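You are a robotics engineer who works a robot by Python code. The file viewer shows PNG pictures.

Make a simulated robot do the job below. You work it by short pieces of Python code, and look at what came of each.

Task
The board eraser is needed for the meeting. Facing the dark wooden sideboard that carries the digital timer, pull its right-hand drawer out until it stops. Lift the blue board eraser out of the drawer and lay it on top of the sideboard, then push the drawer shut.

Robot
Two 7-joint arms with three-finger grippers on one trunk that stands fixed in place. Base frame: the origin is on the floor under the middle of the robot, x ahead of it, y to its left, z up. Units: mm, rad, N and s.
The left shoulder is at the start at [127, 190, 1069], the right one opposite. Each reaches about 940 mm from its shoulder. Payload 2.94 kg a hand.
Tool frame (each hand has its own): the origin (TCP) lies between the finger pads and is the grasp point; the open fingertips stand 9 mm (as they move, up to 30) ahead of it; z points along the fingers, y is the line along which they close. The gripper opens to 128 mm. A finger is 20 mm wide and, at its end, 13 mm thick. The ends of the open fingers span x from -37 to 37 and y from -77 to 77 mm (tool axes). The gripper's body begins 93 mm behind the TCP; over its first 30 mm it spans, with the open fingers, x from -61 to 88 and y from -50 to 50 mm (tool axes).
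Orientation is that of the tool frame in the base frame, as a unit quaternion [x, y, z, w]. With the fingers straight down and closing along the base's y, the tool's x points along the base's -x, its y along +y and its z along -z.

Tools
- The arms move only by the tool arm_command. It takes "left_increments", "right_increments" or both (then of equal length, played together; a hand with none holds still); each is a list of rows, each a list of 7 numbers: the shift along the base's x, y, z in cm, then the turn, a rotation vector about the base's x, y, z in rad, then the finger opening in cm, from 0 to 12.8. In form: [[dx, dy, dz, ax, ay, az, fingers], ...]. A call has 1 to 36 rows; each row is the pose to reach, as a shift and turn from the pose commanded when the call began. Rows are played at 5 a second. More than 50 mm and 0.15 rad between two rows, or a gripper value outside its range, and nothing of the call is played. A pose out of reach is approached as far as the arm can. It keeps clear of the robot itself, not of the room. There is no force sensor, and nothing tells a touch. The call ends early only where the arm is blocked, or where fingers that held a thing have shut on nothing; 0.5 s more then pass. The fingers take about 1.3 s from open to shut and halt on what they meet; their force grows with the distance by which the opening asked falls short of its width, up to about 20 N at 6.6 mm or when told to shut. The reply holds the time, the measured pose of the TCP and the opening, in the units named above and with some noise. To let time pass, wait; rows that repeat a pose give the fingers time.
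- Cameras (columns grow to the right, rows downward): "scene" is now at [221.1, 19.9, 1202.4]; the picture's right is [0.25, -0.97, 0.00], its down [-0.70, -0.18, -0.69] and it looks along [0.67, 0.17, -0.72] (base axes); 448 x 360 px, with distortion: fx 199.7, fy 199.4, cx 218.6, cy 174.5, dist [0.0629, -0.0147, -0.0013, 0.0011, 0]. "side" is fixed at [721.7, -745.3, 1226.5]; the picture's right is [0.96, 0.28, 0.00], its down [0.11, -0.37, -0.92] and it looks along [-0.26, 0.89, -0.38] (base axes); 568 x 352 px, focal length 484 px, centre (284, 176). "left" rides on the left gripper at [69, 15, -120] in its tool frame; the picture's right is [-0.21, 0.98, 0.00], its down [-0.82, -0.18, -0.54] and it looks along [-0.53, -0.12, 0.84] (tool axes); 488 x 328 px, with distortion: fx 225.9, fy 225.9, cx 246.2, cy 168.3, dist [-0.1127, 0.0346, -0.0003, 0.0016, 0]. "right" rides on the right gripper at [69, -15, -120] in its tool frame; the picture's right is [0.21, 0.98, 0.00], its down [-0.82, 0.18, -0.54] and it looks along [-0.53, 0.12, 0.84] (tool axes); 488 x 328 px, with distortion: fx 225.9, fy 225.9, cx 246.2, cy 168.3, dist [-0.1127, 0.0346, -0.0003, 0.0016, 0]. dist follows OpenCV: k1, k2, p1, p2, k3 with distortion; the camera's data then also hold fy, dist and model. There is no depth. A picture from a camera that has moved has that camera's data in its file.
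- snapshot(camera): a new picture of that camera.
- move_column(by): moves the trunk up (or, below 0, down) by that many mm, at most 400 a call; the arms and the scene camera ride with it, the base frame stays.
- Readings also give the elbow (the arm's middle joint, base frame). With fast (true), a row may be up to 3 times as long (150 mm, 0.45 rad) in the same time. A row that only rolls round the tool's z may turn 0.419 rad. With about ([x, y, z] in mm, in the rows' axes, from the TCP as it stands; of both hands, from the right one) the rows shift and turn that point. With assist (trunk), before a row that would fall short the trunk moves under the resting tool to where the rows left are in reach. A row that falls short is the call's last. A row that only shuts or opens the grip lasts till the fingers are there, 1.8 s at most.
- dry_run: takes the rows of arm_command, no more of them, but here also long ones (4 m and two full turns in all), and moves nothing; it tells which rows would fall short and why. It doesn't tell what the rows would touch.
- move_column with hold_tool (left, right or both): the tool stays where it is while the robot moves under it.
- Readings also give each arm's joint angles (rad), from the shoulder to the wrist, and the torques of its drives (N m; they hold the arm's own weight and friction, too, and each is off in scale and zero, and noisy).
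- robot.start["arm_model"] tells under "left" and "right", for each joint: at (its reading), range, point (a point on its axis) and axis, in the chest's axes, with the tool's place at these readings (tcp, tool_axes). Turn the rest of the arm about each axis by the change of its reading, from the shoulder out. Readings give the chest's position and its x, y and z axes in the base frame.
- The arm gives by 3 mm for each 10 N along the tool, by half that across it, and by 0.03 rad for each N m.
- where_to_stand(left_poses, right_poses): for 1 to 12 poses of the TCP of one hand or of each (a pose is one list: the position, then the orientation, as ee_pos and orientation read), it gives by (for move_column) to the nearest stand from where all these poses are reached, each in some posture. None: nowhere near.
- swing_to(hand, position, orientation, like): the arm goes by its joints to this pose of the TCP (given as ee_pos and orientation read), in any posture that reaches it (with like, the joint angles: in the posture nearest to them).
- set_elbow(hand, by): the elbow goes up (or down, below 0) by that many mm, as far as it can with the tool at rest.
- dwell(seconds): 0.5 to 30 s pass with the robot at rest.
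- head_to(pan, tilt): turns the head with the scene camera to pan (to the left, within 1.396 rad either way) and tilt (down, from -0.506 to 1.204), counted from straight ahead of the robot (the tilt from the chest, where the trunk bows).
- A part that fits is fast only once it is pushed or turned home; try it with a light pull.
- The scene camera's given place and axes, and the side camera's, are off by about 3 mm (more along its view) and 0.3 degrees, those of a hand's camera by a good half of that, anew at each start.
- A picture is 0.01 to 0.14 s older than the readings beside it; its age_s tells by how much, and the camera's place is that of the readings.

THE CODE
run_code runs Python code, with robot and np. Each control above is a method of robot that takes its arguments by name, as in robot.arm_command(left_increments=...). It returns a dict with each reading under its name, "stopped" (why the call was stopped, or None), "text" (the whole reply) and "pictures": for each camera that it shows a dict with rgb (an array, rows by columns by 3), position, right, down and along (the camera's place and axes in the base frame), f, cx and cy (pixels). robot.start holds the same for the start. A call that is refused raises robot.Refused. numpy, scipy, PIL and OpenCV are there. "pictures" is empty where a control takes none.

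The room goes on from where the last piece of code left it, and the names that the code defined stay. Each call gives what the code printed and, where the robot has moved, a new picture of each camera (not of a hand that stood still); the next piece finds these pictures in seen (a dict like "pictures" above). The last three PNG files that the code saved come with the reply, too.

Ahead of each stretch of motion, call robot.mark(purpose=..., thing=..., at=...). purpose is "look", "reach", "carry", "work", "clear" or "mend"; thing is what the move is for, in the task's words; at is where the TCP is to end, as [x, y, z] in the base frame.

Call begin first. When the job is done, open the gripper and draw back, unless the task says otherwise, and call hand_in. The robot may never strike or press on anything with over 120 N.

Request:
begin()

```text
The code runs in /workdir/runs/start0.
time_s: 0.0
left_ee_pos: [594.8, 352.7, 1036.1]
left_orientation: [-0.001, 1.0, 0.0, 0.0]
left_grip_width: 128.0
left_joint angles: [1.894, 1.532, -0.74, 1.587, 1.714, -2.011, 0.578]
left_joint torques: [19.1, 9.51, 10.69, 0.74, -0.09, -0.05, 0.09]
left_elbow: [324.7, 493.7, 1127.3]
right_ee_pos: [539.6, -130.0, 1080.1]
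right_orientation: [0.0, 1.0, 0.001, 0.0]
right_grip_width: 127.9
right_joint angles: [2.239, 1.218, -0.915, 1.817, -1.216, 2.011, -1.913]
right_joint torques: [18.56, 3.79, 9.3, -3.37, 0.07, -0.03, -0.06]
right_elbow: [409.6, -401.7, 1168.0]
trunk travel left (down, up): [-272.0, 276.0]
chest position: [79.2, 1.6, 1071.3]
chest axes: [[0.8097, 0.0, -0.5868], [0.0, 1.0, 0.0], [0.5868, 0.0, 0.8097]]
head pan, tilt: [0.251, 0.808]
at 0 s; pictures: scene, right, left, side
```

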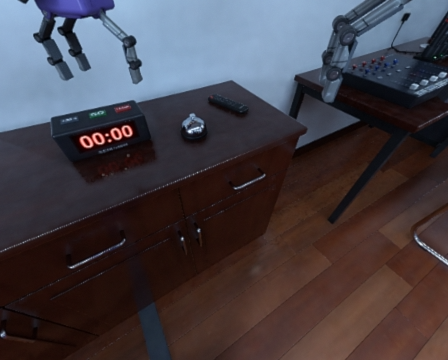

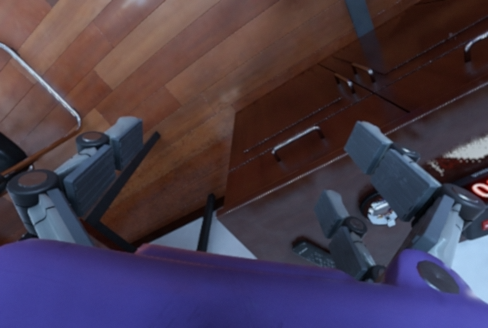

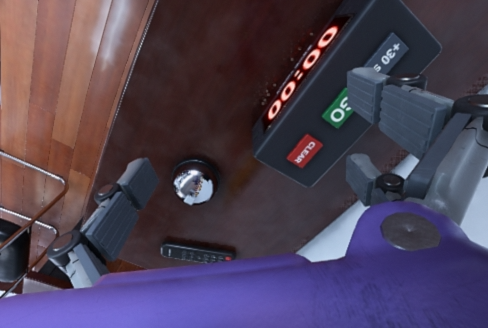

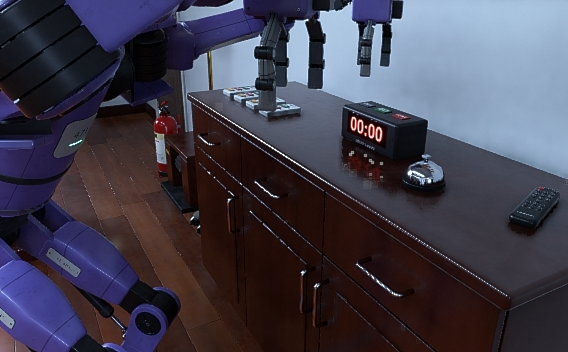

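```python
import cv2, json
from PIL import Image
S=robot.start
for k,v in S.items():
    if k not in('pictures',): print(k, v)
for c,p in S['pictures'].items():
    print(c,{k:v for k,v in p.items() if k!='rgb'})
def save(p,name,sc=3,box=None,gam=0.6):
    im=p['rgb'] if isinstance(p,dict) else p
    if box: im=im[box[1]:box[3],box[0]:box[2]]
    im=(255*(im/255.)**gam).astype(np.uint8)
    im=cv2.resize(im,None,fx=sc,fy=sc,interpolation=cv2.INTER_CUBIC)
    Image.fromarray(im).save(name)
P0=S['pictures']
save(P0['scene'],'a.png');save(P0['side'],'b.png');save(P0['right'],'c.png')
```

```text
stopped None
text time_s: 0.0
left_ee_pos: [594.8, 352.7, 1036.1]
left_orientation: [-0.001, 1.0, 0.0, 0.0]
left_grip_width: 128.0
left_joint angles: [1.894, 1.532, -0.74, 1.587, 1.714, -2.011, 0.578]
left_joint torques: [19.1, 9.51, 10.69, 0.74, -0.09, -0.05, 0.09]
left_elbow: [324.7, 493.7, 1127.3]
right_ee_pos: [539.6, -130.0, 1080.1]
right_orientation: [0.0, 1.0, 0.001, 0.0]
right_grip_width: 127.9
right_joint angles: [2.239, 1.218, -0.915, 1.817, -1.216, 2.011, -1.913]
right_joint torques: [18.56, 3.79, 9.3, -3.37, 0.07, -0.03, -0.06]
right_elbow: [409.6, -401.7, 1168.0]
trunk travel left (down, up): [-272.0, 276.0]
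chest position: [79.2, 1.6, 1071.3]
chest axes: [[0.8097, 0.0, -0.5868], [0.0, 1.0, 0.0], [0.5868, 0.0, 0.8097]]
head pan, tilt: [0.251, 0.808]
time_s 0.0
left_ee_pos [594.8, 352.7, 1036.1]
left_orientation [-0.001, 1.0, 0.0, 0.0]
left_grip_width 128.0
left_joint angles [1.894, 1.532, -0.74, 1.587, 1.714, -2.011, 0.578]
left_joint torques [19.1, 9.51, 10.69, 0.74, -0.09, -0.05, 0.09]
left_elbow [324.7, 493.7, 1127.3]
right_ee_pos [539.6, -130.0, 1080.1]
right_orientation [0.0, 1.0, 0.001, 0.0]
right_grip_width 127.9
right_joint angles [2.239, 1.218, -0.915, 1.817, -1.216, 2.011, -1.913]
right_joint torques [18.56, 3.79, 9.3, -3.37, 0.07, -0.03, -0.06]
right_elbow [409.6, -401.7, 1168.0]
trunk travel left (down, up) [-272.0, 276.0]
chest position [79.2, 1.6, 1071.3]
chest axes [[0.8097, 0.0, -0.5868], [0.0, 1.0, 0.0], [0.5868, 0.0, 0.8097]]
head pan, tilt [0.251, 0.808]
arm_model {'left': {'at': [1.89333, 1.53222, -0.74037, 1.58598, 1.71426, -2.0101, 0.5777], 'range': [[-1.15192, 2.96706], [-0.40143, 2.56563], [-2.56563, 2.56563], [0.03491, 2.51327], [-2.86234, 2.86234], [-2.00713, 2.00713], [-3.00197, 3.00197]], 'point': [[20.0, 125.6, 0.0], [40.5, 190.2, 27.1], [74.8, 285.2, 68.6], [166.7, 491.8, 190.1], [215.9, 465.7, 287.2], [299.2, 353.0, 467.6], [331.5, 352.9, 423.1]], 'axis': [[0.0, -0.9553, -0.2955], [-0.317, -0.2803, 0.9061], [-0.315, -0.87, -0.3793], [0.8743, -0.1104, -0.4728], [-0.3646, 0.4936, -0.7895], [-0.4423, -0.838, -0.3197], [-0.5866, 0.0006, 0.8099]], 'slides': [False, False, False, False, False, False, False], 'tcp': [438.8, 352.8, 274.8], 'tool_axes': [[-0.8099, -0.0005, -0.5866], [0.0, 1.0, -0.0008], [0.5866, -0.0006, -0.8099]]}, 'right': {'at': [2.23996, 1.21859, -0.91473, 1.81602, -1.21562, 2.00992, -1.91306], 'range': [[-1.15192, 2.96706], [-0.40143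, 2.56563], [-2.56563, 2.56563], [0.03491, 2.51327], [-2.86234, 2.86234], [-2.00713, 2.00713], [-3.00197, 3.00197]], 'point': [[20.0, -125.6, 0.0], [36.9, -188.3, 33.4], [88.9, -259.0, 98.3], [213.8, -401.7, 271.3], [228.7, -324.3, 350.8], [227.9, -129.6, 470.4], [260.2, -129.6, 425.9]], 'axis': [[0.0, -0.9553, 0.2955], [0.6204, -0.2318, -0.7493], [0.476, -0.648, 0.5946], [-0.8718, -0.2589, 0.4158], [-0.0036, 0.8522, 0.5232], [-0.7624, 0.3363, -0.5529], [0.5872, 0.0005, -0.8094]], 'slides': [False, False, False, False, False, False, False], 'tcp': [367.7, -129.5, 277.7], 'tool_axes': [[-0.8094, 0.0007, -0.5872], [0.0003, 1.0, 0.0008], [0.5872, 0.0005, -0.8094]]}}
scene {'position': array([ 221.1,   19.9, 1202.4]), 'right': array([ 0.2481, -0.9687,  0.    ]), 'down': array([-0.7001, -0.1793, -0.6912]), 'along': array([ 0.6696,  0.1715, -0.7226]), 'f': 199.7, 'cx': 218.6, 'cy': 174.5, 'fy': 199.4, 'dist': array([ 0.0629, -0.0147, -0.0013,  0.0011,  0.    ]), 'model': 'radial', 'age_s': 0.024}
right {'position': array([ 470.9, -144.4, 1200.2]), 'right': array([-2.145e-01,  9.768e-01, -7.000e-04]), 'down': array([0.821 , 0.1807, 0.5416]), 'along': array([ 0.5291,  0.1157, -0.8407]), 'f': 225.9, 'cx': 246.2, 'cy': 168.3, 'fy': 225.9, 'dist': array([-0.1127,  0.0346, -0.0003,  0.0016,  0.    ]), 'model': 'radial', 'age_s': 0.04}
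left {'position': array([ 526.9,  368.1, 1155.5]), 'right': array([ 2.123e-01,  9.772e-01, -8.000e-04]), 'down': array([ 0.8215, -0.178 ,  0.5416]), 'along': array([ 0.5292, -0.1156, -0.8406]), 'f': 225.9, 'cx': 246.2, 'cy': 168.3, 'fy': 225.9, 'dist': array([-0.1127,  0.0346, -0.0003,  0.0016,  0.    ]), 'model': 'radial', 'age_s': 0.025}
side {'position': array([ 721.7, -745.3, 1226.5]), 'right': array([0.9591, 0.2831, 0.    ]), 'down': array([ 0.109 , -0.3692, -0.9229]), 'along': array([-0.2612,  0.8852, -0.3849]), 'f': 483.6, 'cx': 284.0, 'cy': 176.0, 'age_s': 0.07}
at 0 s; pictures: a.png, b.png, c.png
```

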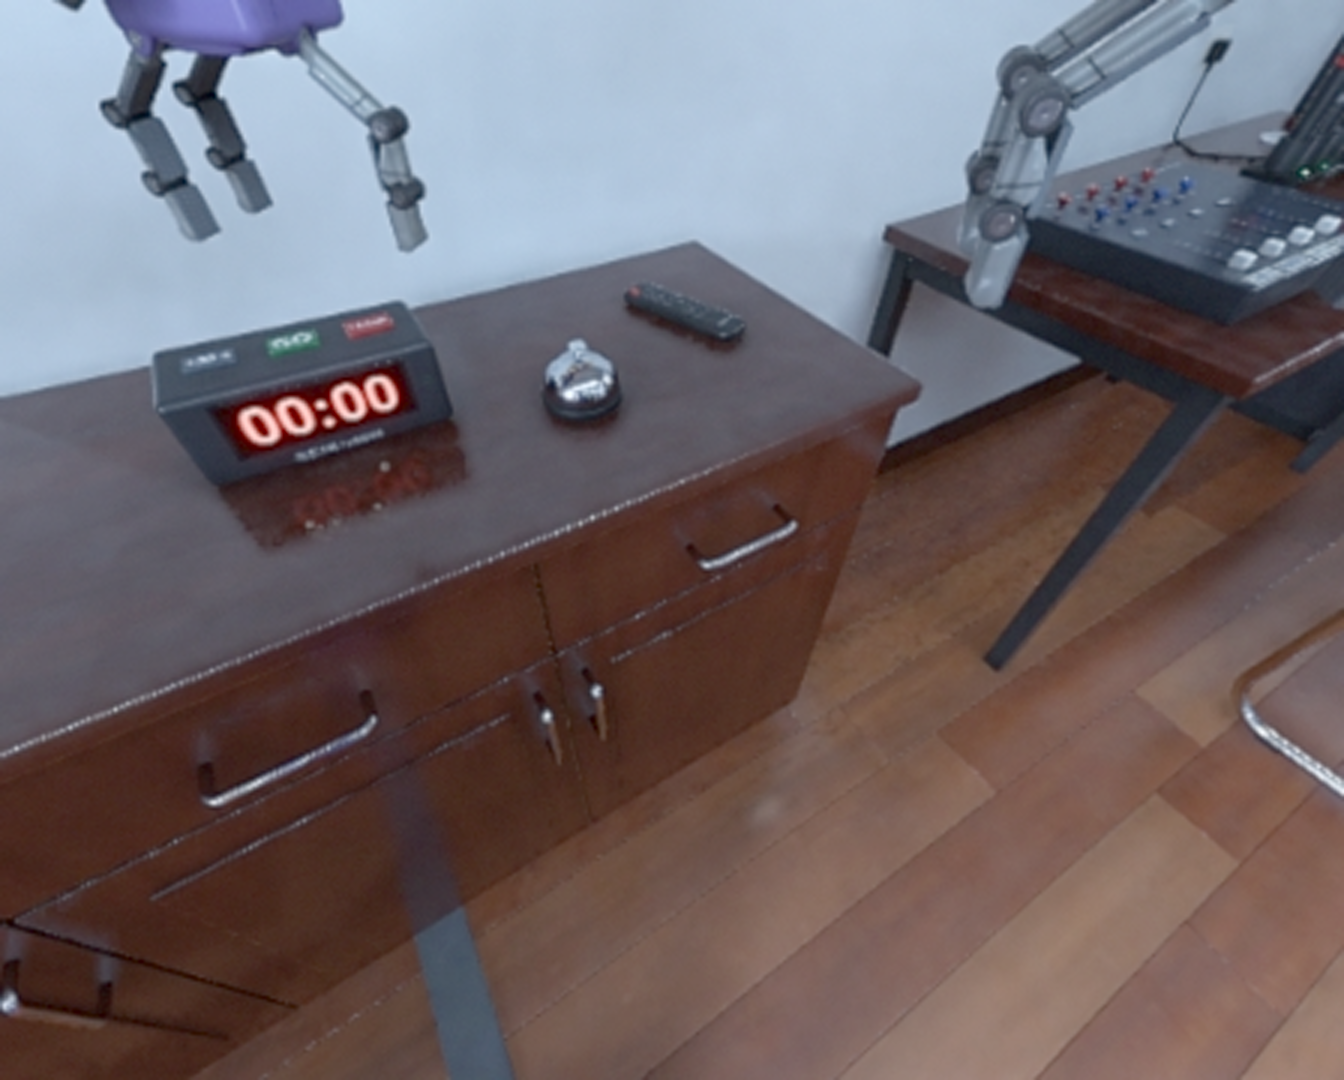

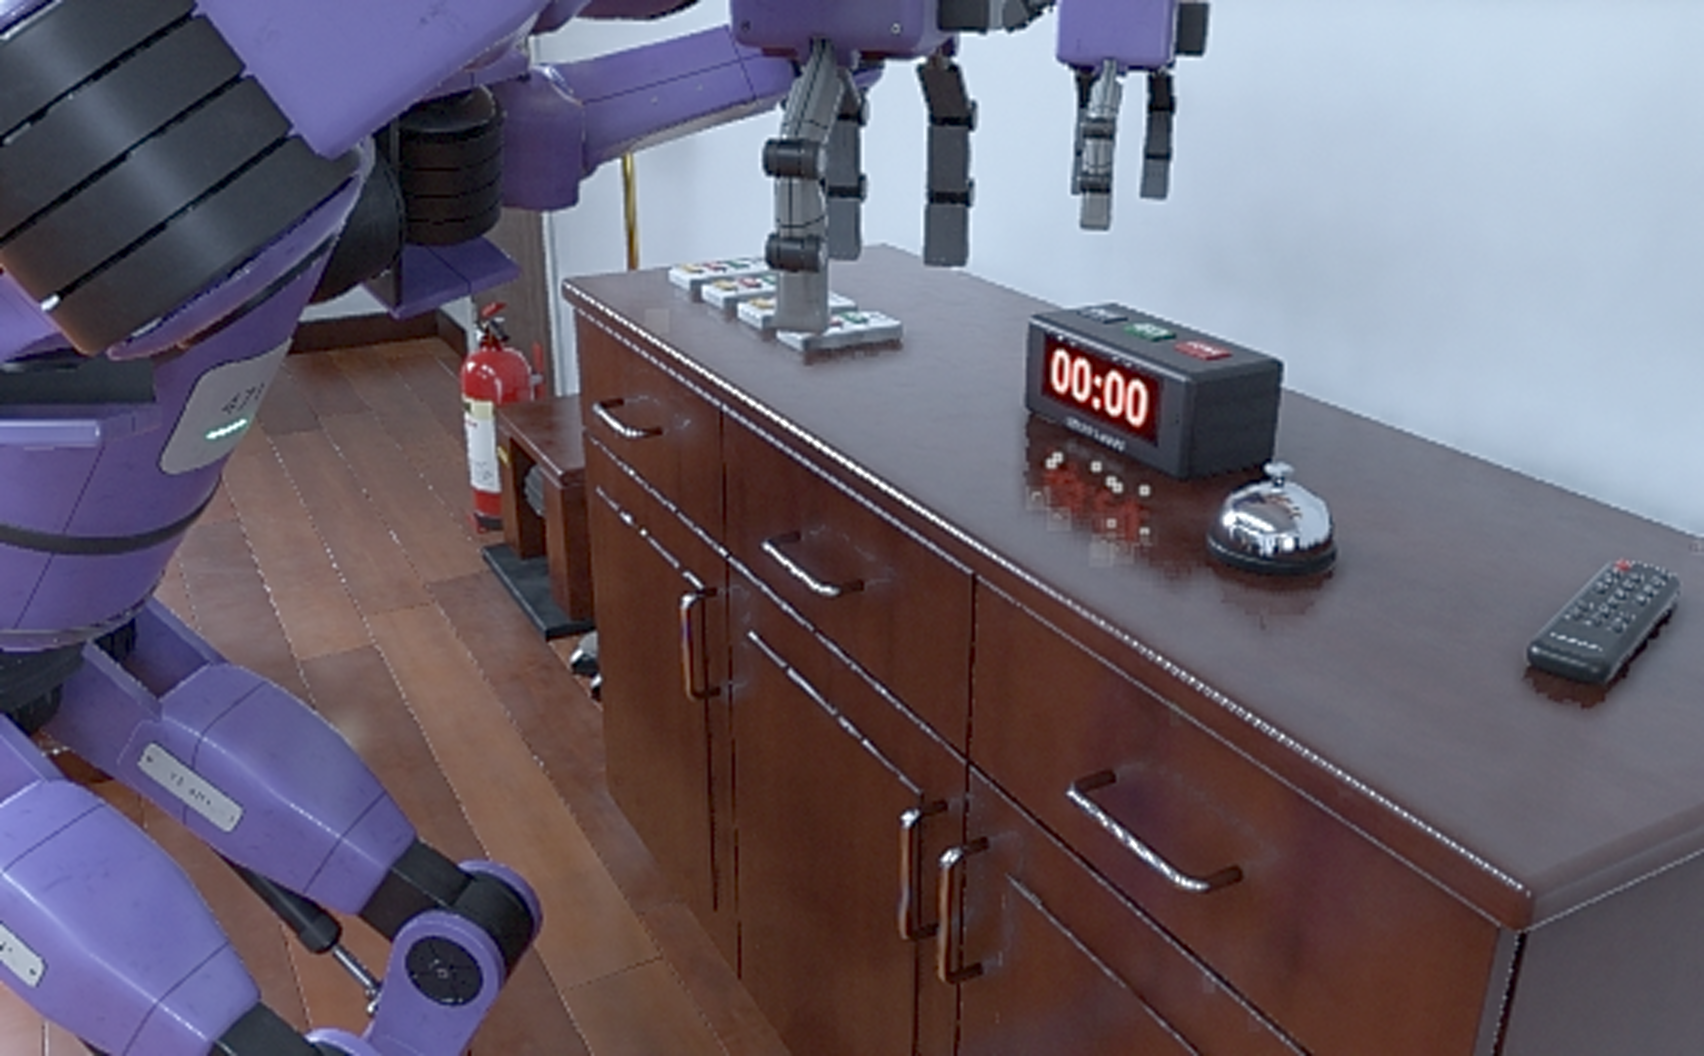

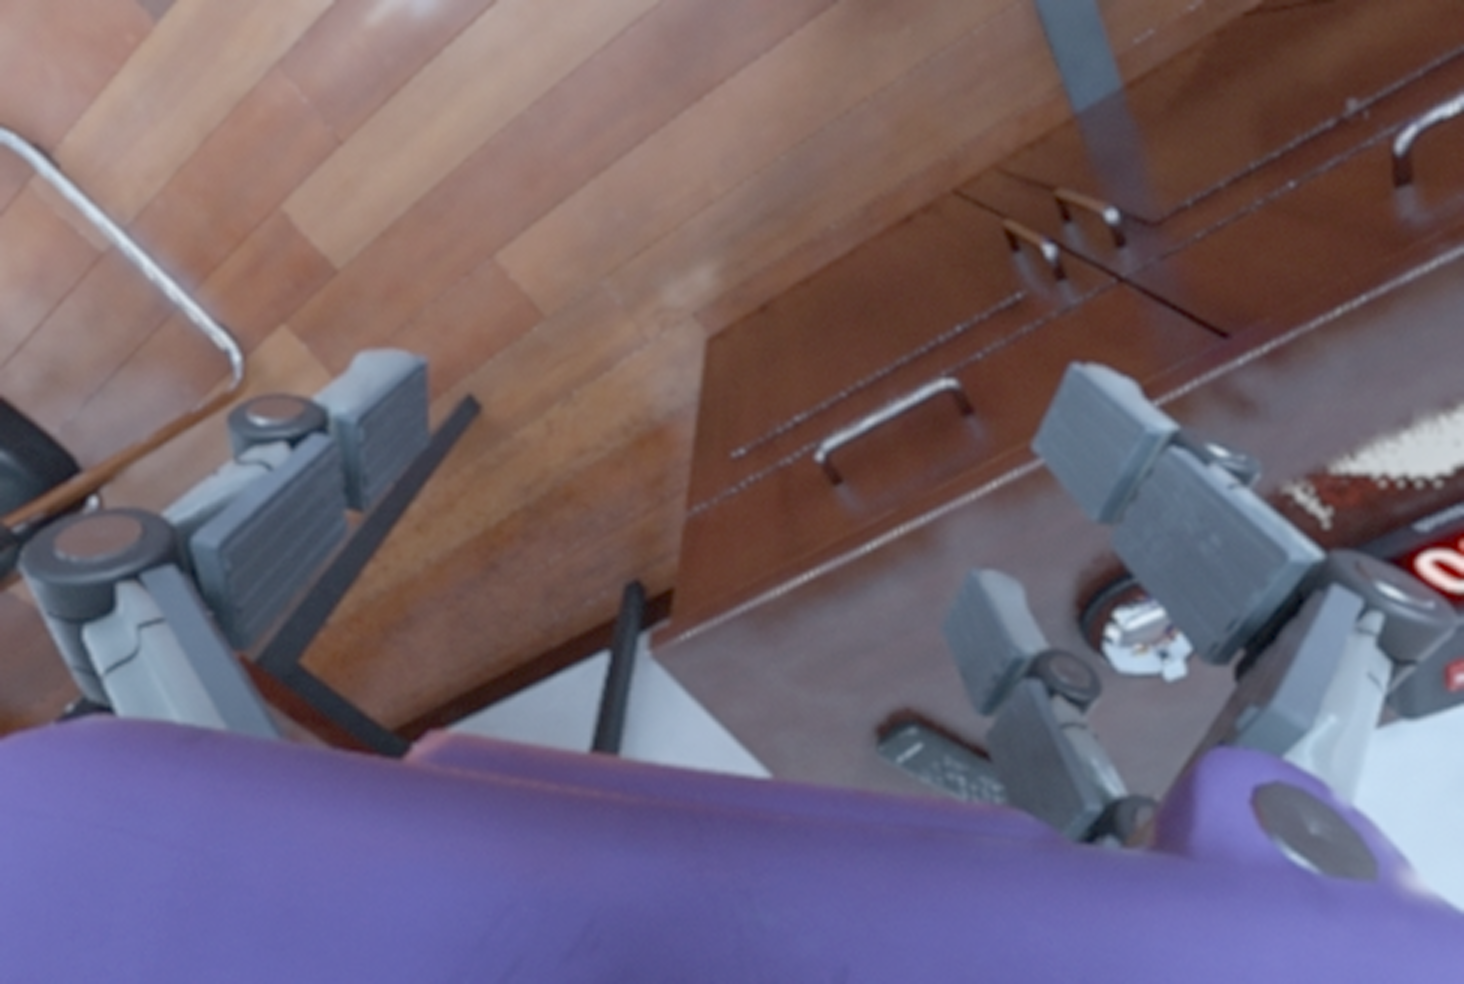

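```python
from scipy.spatial.transform import Rotation as Rot
from scipy.optimize import least_squares
def K(p): return np.array([[p['f'],0,p['cx']],[0,p.get('fy',p['f']),p['cy']],[0,0,1.]])
def D(p): return np.array(p.get('dist',np.zeros(5)),float)
def RC(p):
    M=np.array([p['right'],p['down'],p['along']],float)
    u,s,vt=np.linalg.svd(M); return u@vt
def ray(p,uv):
    x=cv2.undistortPointsIter(np.array([[uv]],float),K(p),D(p),None,None,(3,100,1e-9))[0,0]
    d=RC(p).T@np.array([x[0],x[1],1]); return np.array(p['position'],float),d/np.linalg.norm(d)
def proj(p,X):
    X=np.atleast_2d(np.array(X,float)); Xc=(X-p['position'])@RC(p).T
    return cv2.projectPoints(Xc,np.zeros(3),np.zeros(3),K(p),D(p))[0][:,0]
def tri(*obs):
    A=np.zeros((3,3));b=np.zeros(3)
    for p,uv in obs:
        o,d=ray(p,uv);M=np.eye(3)-np.outer(d,d);A+=M;b+=M@o
    X=np.linalg.solve(A,b)
    return X.round(1),[ (proj(p,X)[0]-uv).round(1) for p,uv in obs]
def onz(p,uv,z):
    o,d=ray(p,uv); return o+d*(z-o[2])/d[2]
def s3(u,v,sc=3,o=(0,0)): return np.array([(u+.5)/sc-.5+o[0],(v+.5)/sc-.5+o[1]])
sc,sd,rc,lc=P0['scene'],P0['side'],P0['right'],P0['left']
print('corner top',tri((sc,s3(918,385)),(sd,s3(1529,893)),(rc,s3(652,650))))
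print('handle L bend',tri((sc,s3(706,566)),(sd,s3(1074,792)),(rc,s3(950,383))))
print('handle R bend',tri((sc,s3(794,525)),(sd,s3(1192,886)),(rc,s3(821,453))))
print('handle L foot',tri((sc,s3(690,546)),(sd,s3(1112,777)),(rc,s3(968,413))))
print('handle R foot',tri((sc,s3(776,507)),(sd,s3(1238,875)),(rc,s3(838,483))))
print('mid handle R bend',tri((sc,s3(374,722)),(sd,s3(832,591)),(rc,s3(1402,143))))
print('mid handle L bend',tri((sc,s3(210,803)),(sd,s3(768,545))))
print('gap bottom',tri((sc,s3(555,655)),(sd,s3(969,762)),(rc,s3(1120,279))))
print('gap top',tri((sc,s3(536,565)),(sd,s3(974,574)),(rc,s3(1228,336))))
print('bell',tri((sc,s3(576,346)),(sd,s3(1279,468)),(rc,s3(1175,668))))
save(sc,'a.png',8,(190,110,320,230));save(sd,'b.png',8,(320,220,460,330));save(rc,'c.png',8,(240,100,360,200))
```

```text
corner top (array([ 865.4, -124.8,  812.4]), [array([1.4, 0.7]), array([0.5, 0.3]), array([2., 1.])])
handle L bend (array([633.7,  66.4, 705.2]), [array([1.4, 0.6]), array([0.9, 0.5]), array([2.4, 0.2])])
handle R bend (array([714.6, -18.1, 709.1]), [array([1.2, 0.5]), array([0.9, 0.3]), array([1.8, 0.2])])
handle L foot (array([655. ,  89.1, 707.1]), [array([1.2, 0.7]), array([0.8, 0.3]), array([2. , 0.5])])
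handle R foot (array([740.3,   4.6, 706.8]), [array([1.2, 0.6]), array([ 1.2, -0. ]), array([1.7, 0.1])])
mid handle R bend (array([392. , 311. , 706.3]), [array([1.3, 0.4]), array([0.2, 0.8]), array([ 3.3, -0. ])])
mid handle L bend (array([304.4, 398.8, 704.5]), [array([0.1, 0.6]), array([ 0.4, -0.3])])
gap bottom (array([534.9, 211.4, 624. ]), [array([1.3, 0.6]), array([0.6, 0.6]), array([2.4, 0.2])])
gap top (array([532.8, 208.3, 783.4]), [array([1.6, 0.3]), array([-0. ,  1.5]), array([3.8, 0.8])])
bell (array([739.2, 233.7, 881.4]), [array([1.3, 1. ]), array([0.9, 0.4]), array([2.9, 0.9])])
at 0 s; pictures: a.png, b.png, c.png
```

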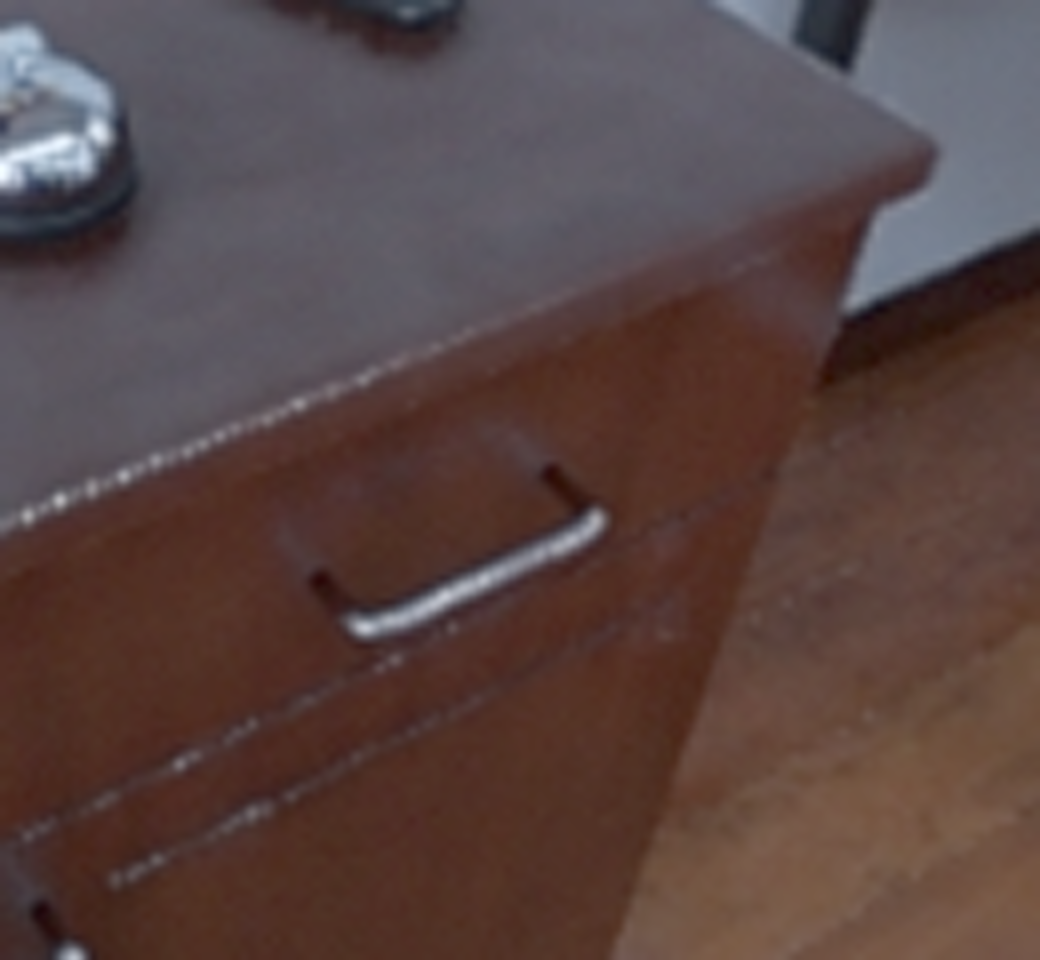

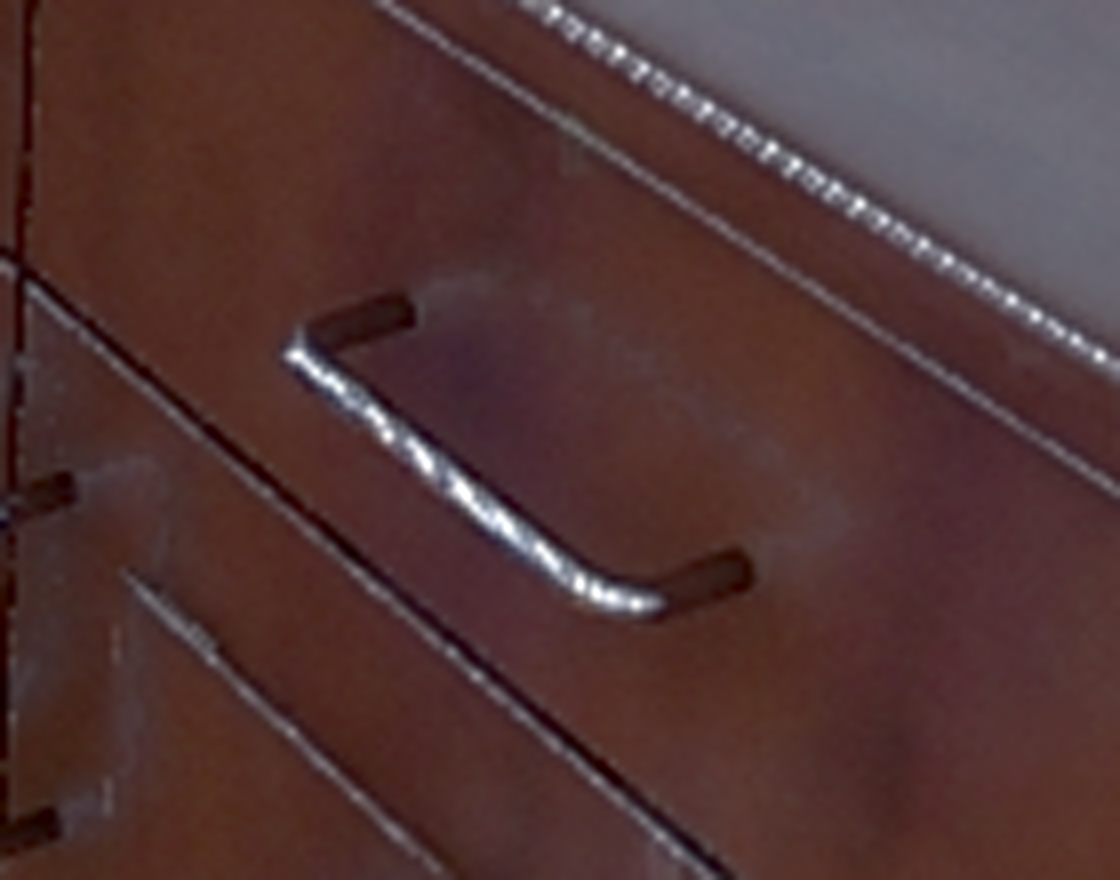

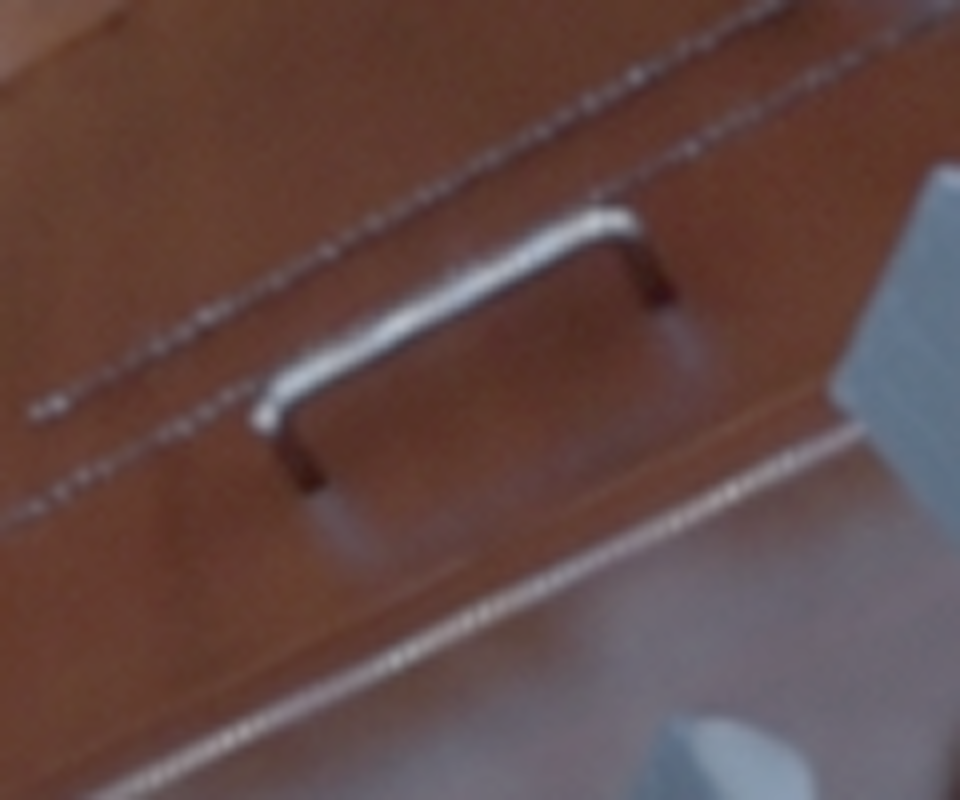

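```python
def snap(cam,n=4):
    ps=[robot.snapshot(camera=cam)['pictures'][cam] for _ in range(n)]
    p=dict(ps[-1]); p['rgb']=np.mean([q['rgb'].astype(float) for q in ps],0)
    for k in('position','right','down','along'): p[k]=np.mean([q[k] for q in ps],0)
    return p
r=robot.snapshot(camera='left'); print(r['text']); print(r.keys())
save(lc,'a.png',3)
print('back corner',onz(sc,s3(694,241),812))
print('left corner',onz(sd,s3(567,284),812), onz(sd,s3(884,244),812))
print('chair',onz(sc,s3(1243,705),10),onz(rc,s3(236,370),10))
print('table leg',onz(sc,s3(995,665),0))
print('remote',onz(sc,s3(632,295),830),onz(sc,s3(738,330),830))
print('timer',onz(sc,s3(220,485),812),onz(sc,s3(453,415),812))
```

```text
taken
dict_keys(['stopped', 'text', 'taken', 'pictures'])
back corner [1208.42480361  211.34779007  812.        ]
left corner [-126.38926131  868.20301132  812.        ] [ 188.06596186 1216.49317519  812.        ]
chair [1124.10373714 -993.3527695    10.        ] [ 1123.27767244 -1014.17535343    10.        ]
table leg [1100.91621221 -532.15630511    0.        ]
remote [969.87688467 246.05505895 830.        ] [912.7262293   93.80606763 830.        ]
timer [530.511676   521.12452813 812.        ] [686.9578246 366.860018  812.       ]
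at 0 s; pictures: a.png
```

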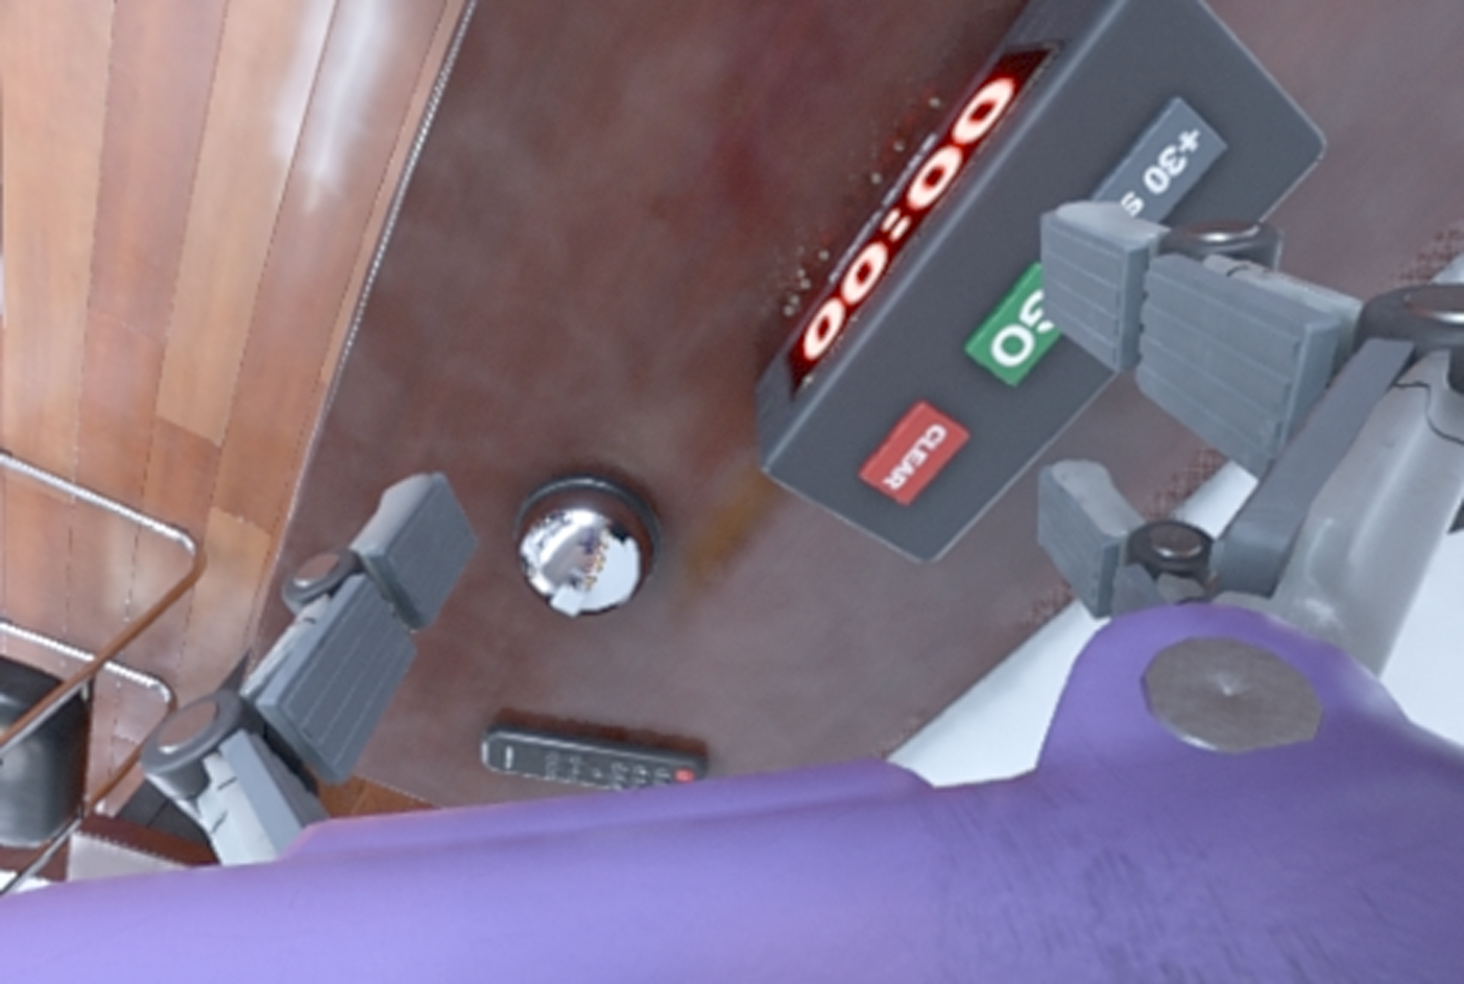

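```python
cams={'sc':sc,'sd':sd,'rc':rc,'lc':lc}
a8=lambda u,v:s3(u,v,8,(190,110)); b8=lambda u,v:s3(u,v,8,(320,220)); c8=lambda u,v:s3(u,v,8,(240,100))
pts={'corner':{'sc':a8(933,148),'sd':s3(1529,893),'rc':s3(652,650)},
'Lf':{'sc':a8(316,573),'sd':b8(408,308),'rc':c8(662,300)},
'Rf':{'sc':a8(548,469),'sd':b8(744,567),'rc':c8(315,487)},
'Lb':{'sc':a8(360,634),'sd':b8(284,344),'rc':c8(618,207)},
'Rb':{'sc':a8(609,526),'sd':b8(618,617),'rc':c8(257,403)},
'mR':{'sc':s3(374,722),'sd':s3(832,591),'rc':s3(1402,143)},
'mL':{'sc':s3(210,803),'sd':s3(768,545)},
'gb':{'sc':s3(555,655),'sd':s3(969,762),'rc':s3(1120,279)},
'bell':{'sc':s3(576,346),'sd':s3(1279,468),'rc':s3(1175,668),'lc':s3(568,602)},
'clear':{'sc':s3(369,324),'sd':s3(1202,348),'lc':s3(916,455)},
'red':{'sc':s3(635,291),'sd':s3(1622,566),'lc':s3(685,775)},
'p30':{'sc':s3(208,358),'sd':s3(1102,313),'lc':s3(1160,170)},
'colon':{'sc':s3(320,411),'sd':s3(1097,388),'lc':s3(897,221)},
}
names=list(pts); cn=list(cams)
def adj(p,x,off=0):
    q=dict(p); R=Rot.from_rotvec(x[3:]).as_matrix()
    q['position']=p['position']+x[:3]
    for k in('right','down','along'): q[k]=R@p[k]
    q['cx']=p['cx']-off;q['cy']=p['cy']-off
    return q
X0=np.array([tri(*[(cams[c],uv) for c,uv in pts[n].items()])[0] for n in names])
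for off in (0,0.5):
    def res(x):
        r=[];C={c:adj(cams[c],x[6*i:6*i+6],off) for i,c in enumerate(cn)}
        for i,c in enumerate(cn):
            s=1 if c in('sc','sd') else .6
            r+=list(x[6*i:6*i+3]/(2.5*s))+list(x[6*i+3:6*i+6]/(0.004*s))
        X=x[24:].reshape(-1,3)
        for n,Xi in zip(names,X):
            for c,uv in pts[n].items(): r+=list((proj(C[c],Xi)[0]-uv)/0.5)
        return np.array(r)
    o=least_squares(res,np.r_[np.zeros(24),X0.ravel()],x_scale='jac')
    print(off,o.cost); print(o.x[:24].reshape(4,6).round(4))
    for n,X in zip(names,o.x[24:].reshape(-1,3)): print(n,X.round(1))
BA=o.x.copy()
```

```text
0 12.575252583989329
[[ 5.9300e-01 -2.9306e+00 -1.6851e+00 -5.5000e-03  1.1000e-03 -2.7000e-03]
 [ 3.7090e-01 -7.1720e-01 -5.4660e-01  3.0000e-04 -8.0000e-04  1.3000e-03]
 [-9.6450e-01  1.3908e+00  1.6619e+00  2.3000e-03  2.0000e-04  1.8000e-03]
 [ 6.1760e-01 -7.7600e-02 -8.5860e-01  6.0000e-04 -1.0000e-04 -1.1000e-03]]
corner [ 863.9 -127.1  813.5]
Lf [653.5  87.3 709.3]
Rf [738.5   2.7 709.3]
Lb [627.2  63.  709.1]
Rb [712.9 -24.5 709.5]
mR [391.7 306.  709.5]
mL [305.5 389.4 706.8]
gb [533.8 207.4 626.9]
bell [737.1 229.2 883.5]
clear [670.3 409.8 913.9]
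red [958.9 230.9 837.5]
p30 [578.1 500.6 914.8]
colon [587.1 419.4 871.4]
0.5 10.874187240882746
[[ 1.4564e+00 -1.7895e+00 -1.4491e+00 -4.4000e-03 -5.0000e-04 -1.4000e-03]
 [ 4.0940e-01 -7.0570e-01 -1.3800e-01  1.3000e-03 -9.0000e-04  2.1000e-03]
 [-1.0832e+00  9.3600e-01  1.4233e+00  1.6000e-03  4.0000e-04  1.6000e-03]
 [ 4.1150e-01 -3.7800e-02 -8.5200e-01  8.0000e-04  3.0000e-04 -1.5000e-03]]
corner [ 864.3 -126.5  813.9]
Lf [654.   87.7 709.6]
Rf [738.9   3.1 709.6]
Lb [627.7  63.4 709.4]
Rb [713.4 -24.  709.9]
mR [392.2 306.2 709.7]
mL [306.  389.8 707. ]
gb [534.4 207.8 627.2]
bell [737.6 229.7 883.7]
clear [670.6 410.3 914.3]
red [959.4 231.7 838. ]
p30 [578.4 501.  915.2]
colon [587.5 419.9 871.7]
at 0 s; pictures: none, as the robot has not moved
```

```python
n=np.array([1,1,0])/2**.5; e=np.array([1,-1,0])/2**.5; up=np.array([0,0,1.])
BAR=np.array([671,20.3,709.]); F0=np.array([696.5,45.4,0])
def loc(X): d=np.array(X)-F0; return np.array([d@e,d@n,d[2]]).round(1)
def glob(a,b,z): return F0+a*e+b*n+z*up
def Rh(pitch):
    a=np.radians(pitch); z=n*np.cos(a)-up*np.sin(a); y=n*np.sin(a)+up*np.cos(a)
    return Rot.from_matrix(np.c_[np.cross(y,z),y,z])
cur={h:[np.array(S[h+'_ee_pos']),Rot.from_quat(S[h+'_orientation']),12.8] for h in('left','right')}
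def rows(h,poses):
    p0,R0,_=cur[h]
    return [[*((p-p0)/10),*(R*R0.inv()).as_rotvec(),float(g)] for p,R,g in poses]
for pitch in(0,15,30):
    R=Rh(pitch); zt=R.as_matrix()[:,2]
    G=BAR-8*zt
    ps=[(G-70*zt,R,5),(G,R,5),(G-150*n,R,5),(G-300*n,R,5),(G-400*n,R,5)]
    print(pitch,robot.dry_run(right_increments=rows('right',ps))['text'])
    print(robot.where_to_stand(right_poses=[[*p,*R.as_quat()] for p,R,g in ps])['text'])
```

```text
0 every row is in reach
by: 0.0
15 every row is in reach
by: 0.0
30 every row is in reach
by: 0.0
at 0 s; pictures: scene, side
```

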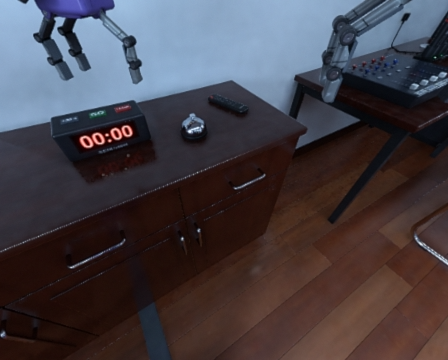

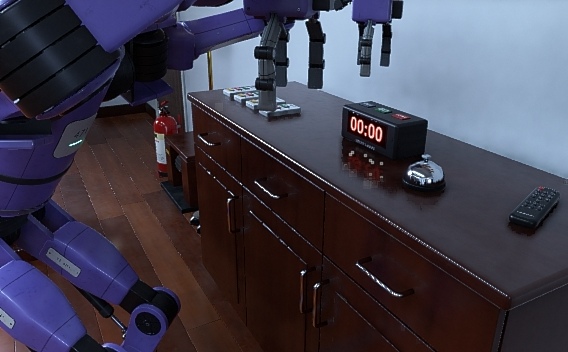

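```python
from scipy.spatial.transform import Slerp
from math import comb
log=[]
def show(r,h):
    for k in('time_s','stopped',h+'_ee_pos',h+'_orientation',h+'_grip_width',h+'_joint angles',h+'_joint torques',h+'_elbow','chest position'): print(k,r.get(k))
def play(**kw):
    extra={k:kw.pop(k) for k in list(kw) if k not in('left','right')}
    r=robot.arm_command(**{h+'_increments':rows(h,ps) for h,ps in kw.items()},**extra)
    for h,ps in kw.items():
        cur[h]=[np.array(ps[-1][0]),ps[-1][1],ps[-1][2]]
        show(r,h); print('cmd',cur[h][0].round(1))
    if r['stopped']: print(r['text'])
    log.append(r); return r
def ease(t,a=0.25):
    v=1/(1-a)
    return v*t*t/(2*a) if t<a else (1-v*(1-t)**2/(2*a) if t>1-a else v*(t-a/2))
def bez(ctrl,R0,R1,g0,g1,N,rend=1.0,a=0.25):
    ctrl=np.array(ctrl,float);m=len(ctrl)-1
    T=np.linspace(0,1,400); C=sum(comb(m,i)*((1-T)**(m-i)*T**i)[:,None]*ctrl[i] for i in range(m+1))
    L=np.r_[0,np.cumsum(np.linalg.norm(np.diff(C,axis=0),axis=1))];L/=max(L[-1],1e-9)
    sl=Slerp([0,1],Rot.concatenate([R0,R1]));out=[]
    for k in range(1,N+1):
        s=ease(k/N,a); u=min(1,max(0,ease(min(1,k/N/rend),a)))
        out.append((np.array([np.interp(s,L,C[:,j]) for j in range(3)]),sl(u),g0+(g1-g0)*u))
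    return out
def chk(h,ps):
    q=[cur[h]]+ps
    print('max step',max(np.linalg.norm(a[0]-b[0]) for a,b in zip(q,q[1:])).round(1),round(max((a[1]*b[1].inv()).magnitude() for a,b in zip(q,q[1:])),3),len(ps))
RG=Rh(15); zt=RG.as_matrix()[:,2]
PRE=BAR-70*zt
p0=cur['right'][0]
ps=bez([p0,PRE-110*zt+20*up,PRE],cur['right'][1],RG,12.8,4.5,18,a=0.2)
chk('right',ps)
t=robot.dry_run(right_increments=rows('right',ps))['text'];print(t)
if 'every row' in t:
    robot.mark(purpose='reach',thing='handle of the right-hand drawer',at=list(BAR-8*zt))
    r=play(right=ps); print(r['pictures'].keys())
```

```text
max step 27.1 0.104 18
every row is in reach
time_s 4.1
stopped None
right_ee_pos [623.7, -27.9, 727.3]
right_orientation [0.303, 0.735, 0.56, 0.233]
right_grip_width 45.9
right_joint angles [0.794, 0.88, -0.541, 1.976, -2.651, 0.309, -1.285]
right_joint torques [12.16, 8.19, 8.8, 8.19, 0.02, -1.59, -0.06]
right_elbow [227.5, -433.6, 802.4]
chest position [78.7, 0.3, 1069.8]
cmd [623.2 -27.5 727.1]
dict_keys([])
at 4 s; pictures: scene, right, side
```

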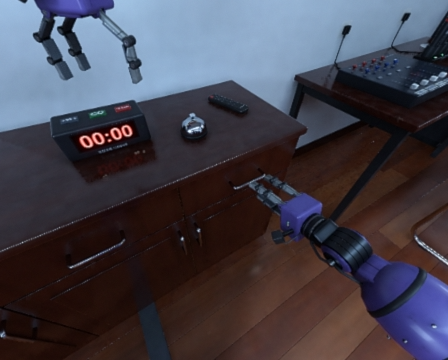

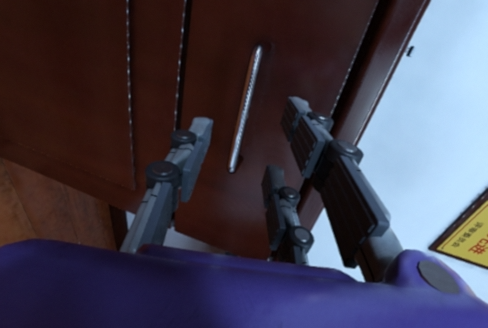

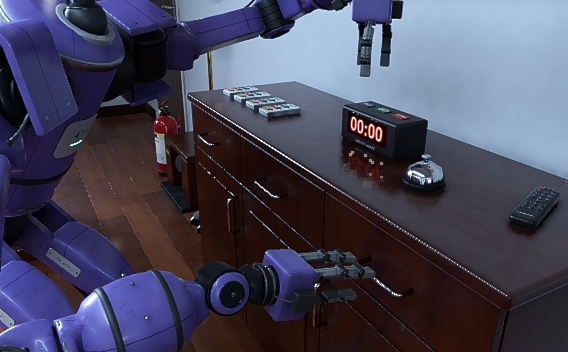

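```python
def over(p,name,lines,scl=3,box=None,gam=0.6):
    im=p['rgb'];o=(0,0)
    if box: im=im[box[1]:box[3],box[0]:box[2]];o=box[:2]
    im=(255*(im/255.)**gam).astype(np.uint8)
    im=cv2.resize(im,None,fx=scl,fy=scl,interpolation=cv2.INTER_CUBIC)
    cols=[(0,255,0),(255,255,0),(255,0,0),(0,255,255),(255,0,255)]
    for i,L in enumerate(lines):
        L=np.array(L,float); Q=np.vstack([np.linspace(a,b,12) for a,b in zip(L,L[1:])])
        uv=(proj(p,Q)-o)*scl-.5
        cv2.polylines(im,[uv.round().astype(np.int32)],False,cols[i%5],1)
    Image.fromarray(im).save(name)
H=[glob(-60,0,709),glob(-60,-36,709),glob(60,-36,709),glob(60,0,709)]
def tool(h,X): return cur[h][0]+cur[h][1].apply(X)
tips=[tool('right',[[-37,23,0],[-37,23,30],[37,23,30],[37,23,0]]),tool('right',[[-10,-23,0],[-10,-23,30],[10,-23,30],[10,-23,0]])]
over(seen['right'],'a.png',[H]+tips,6,(150,20,350,220))
def fixsd(p): return adj(p,BA[6:12])
def fixsc(p): return adj(p,BA[0:6])
over(fixsd(seen['side']),'b.png',[H]+tips,8,(290,220,440,330))
over(fixsc(seen['scene']),'c.png',[H]+tips,10,(210,140,320,230))
```

```text
at 4 s; pictures: a.png, b.png, c.png
```

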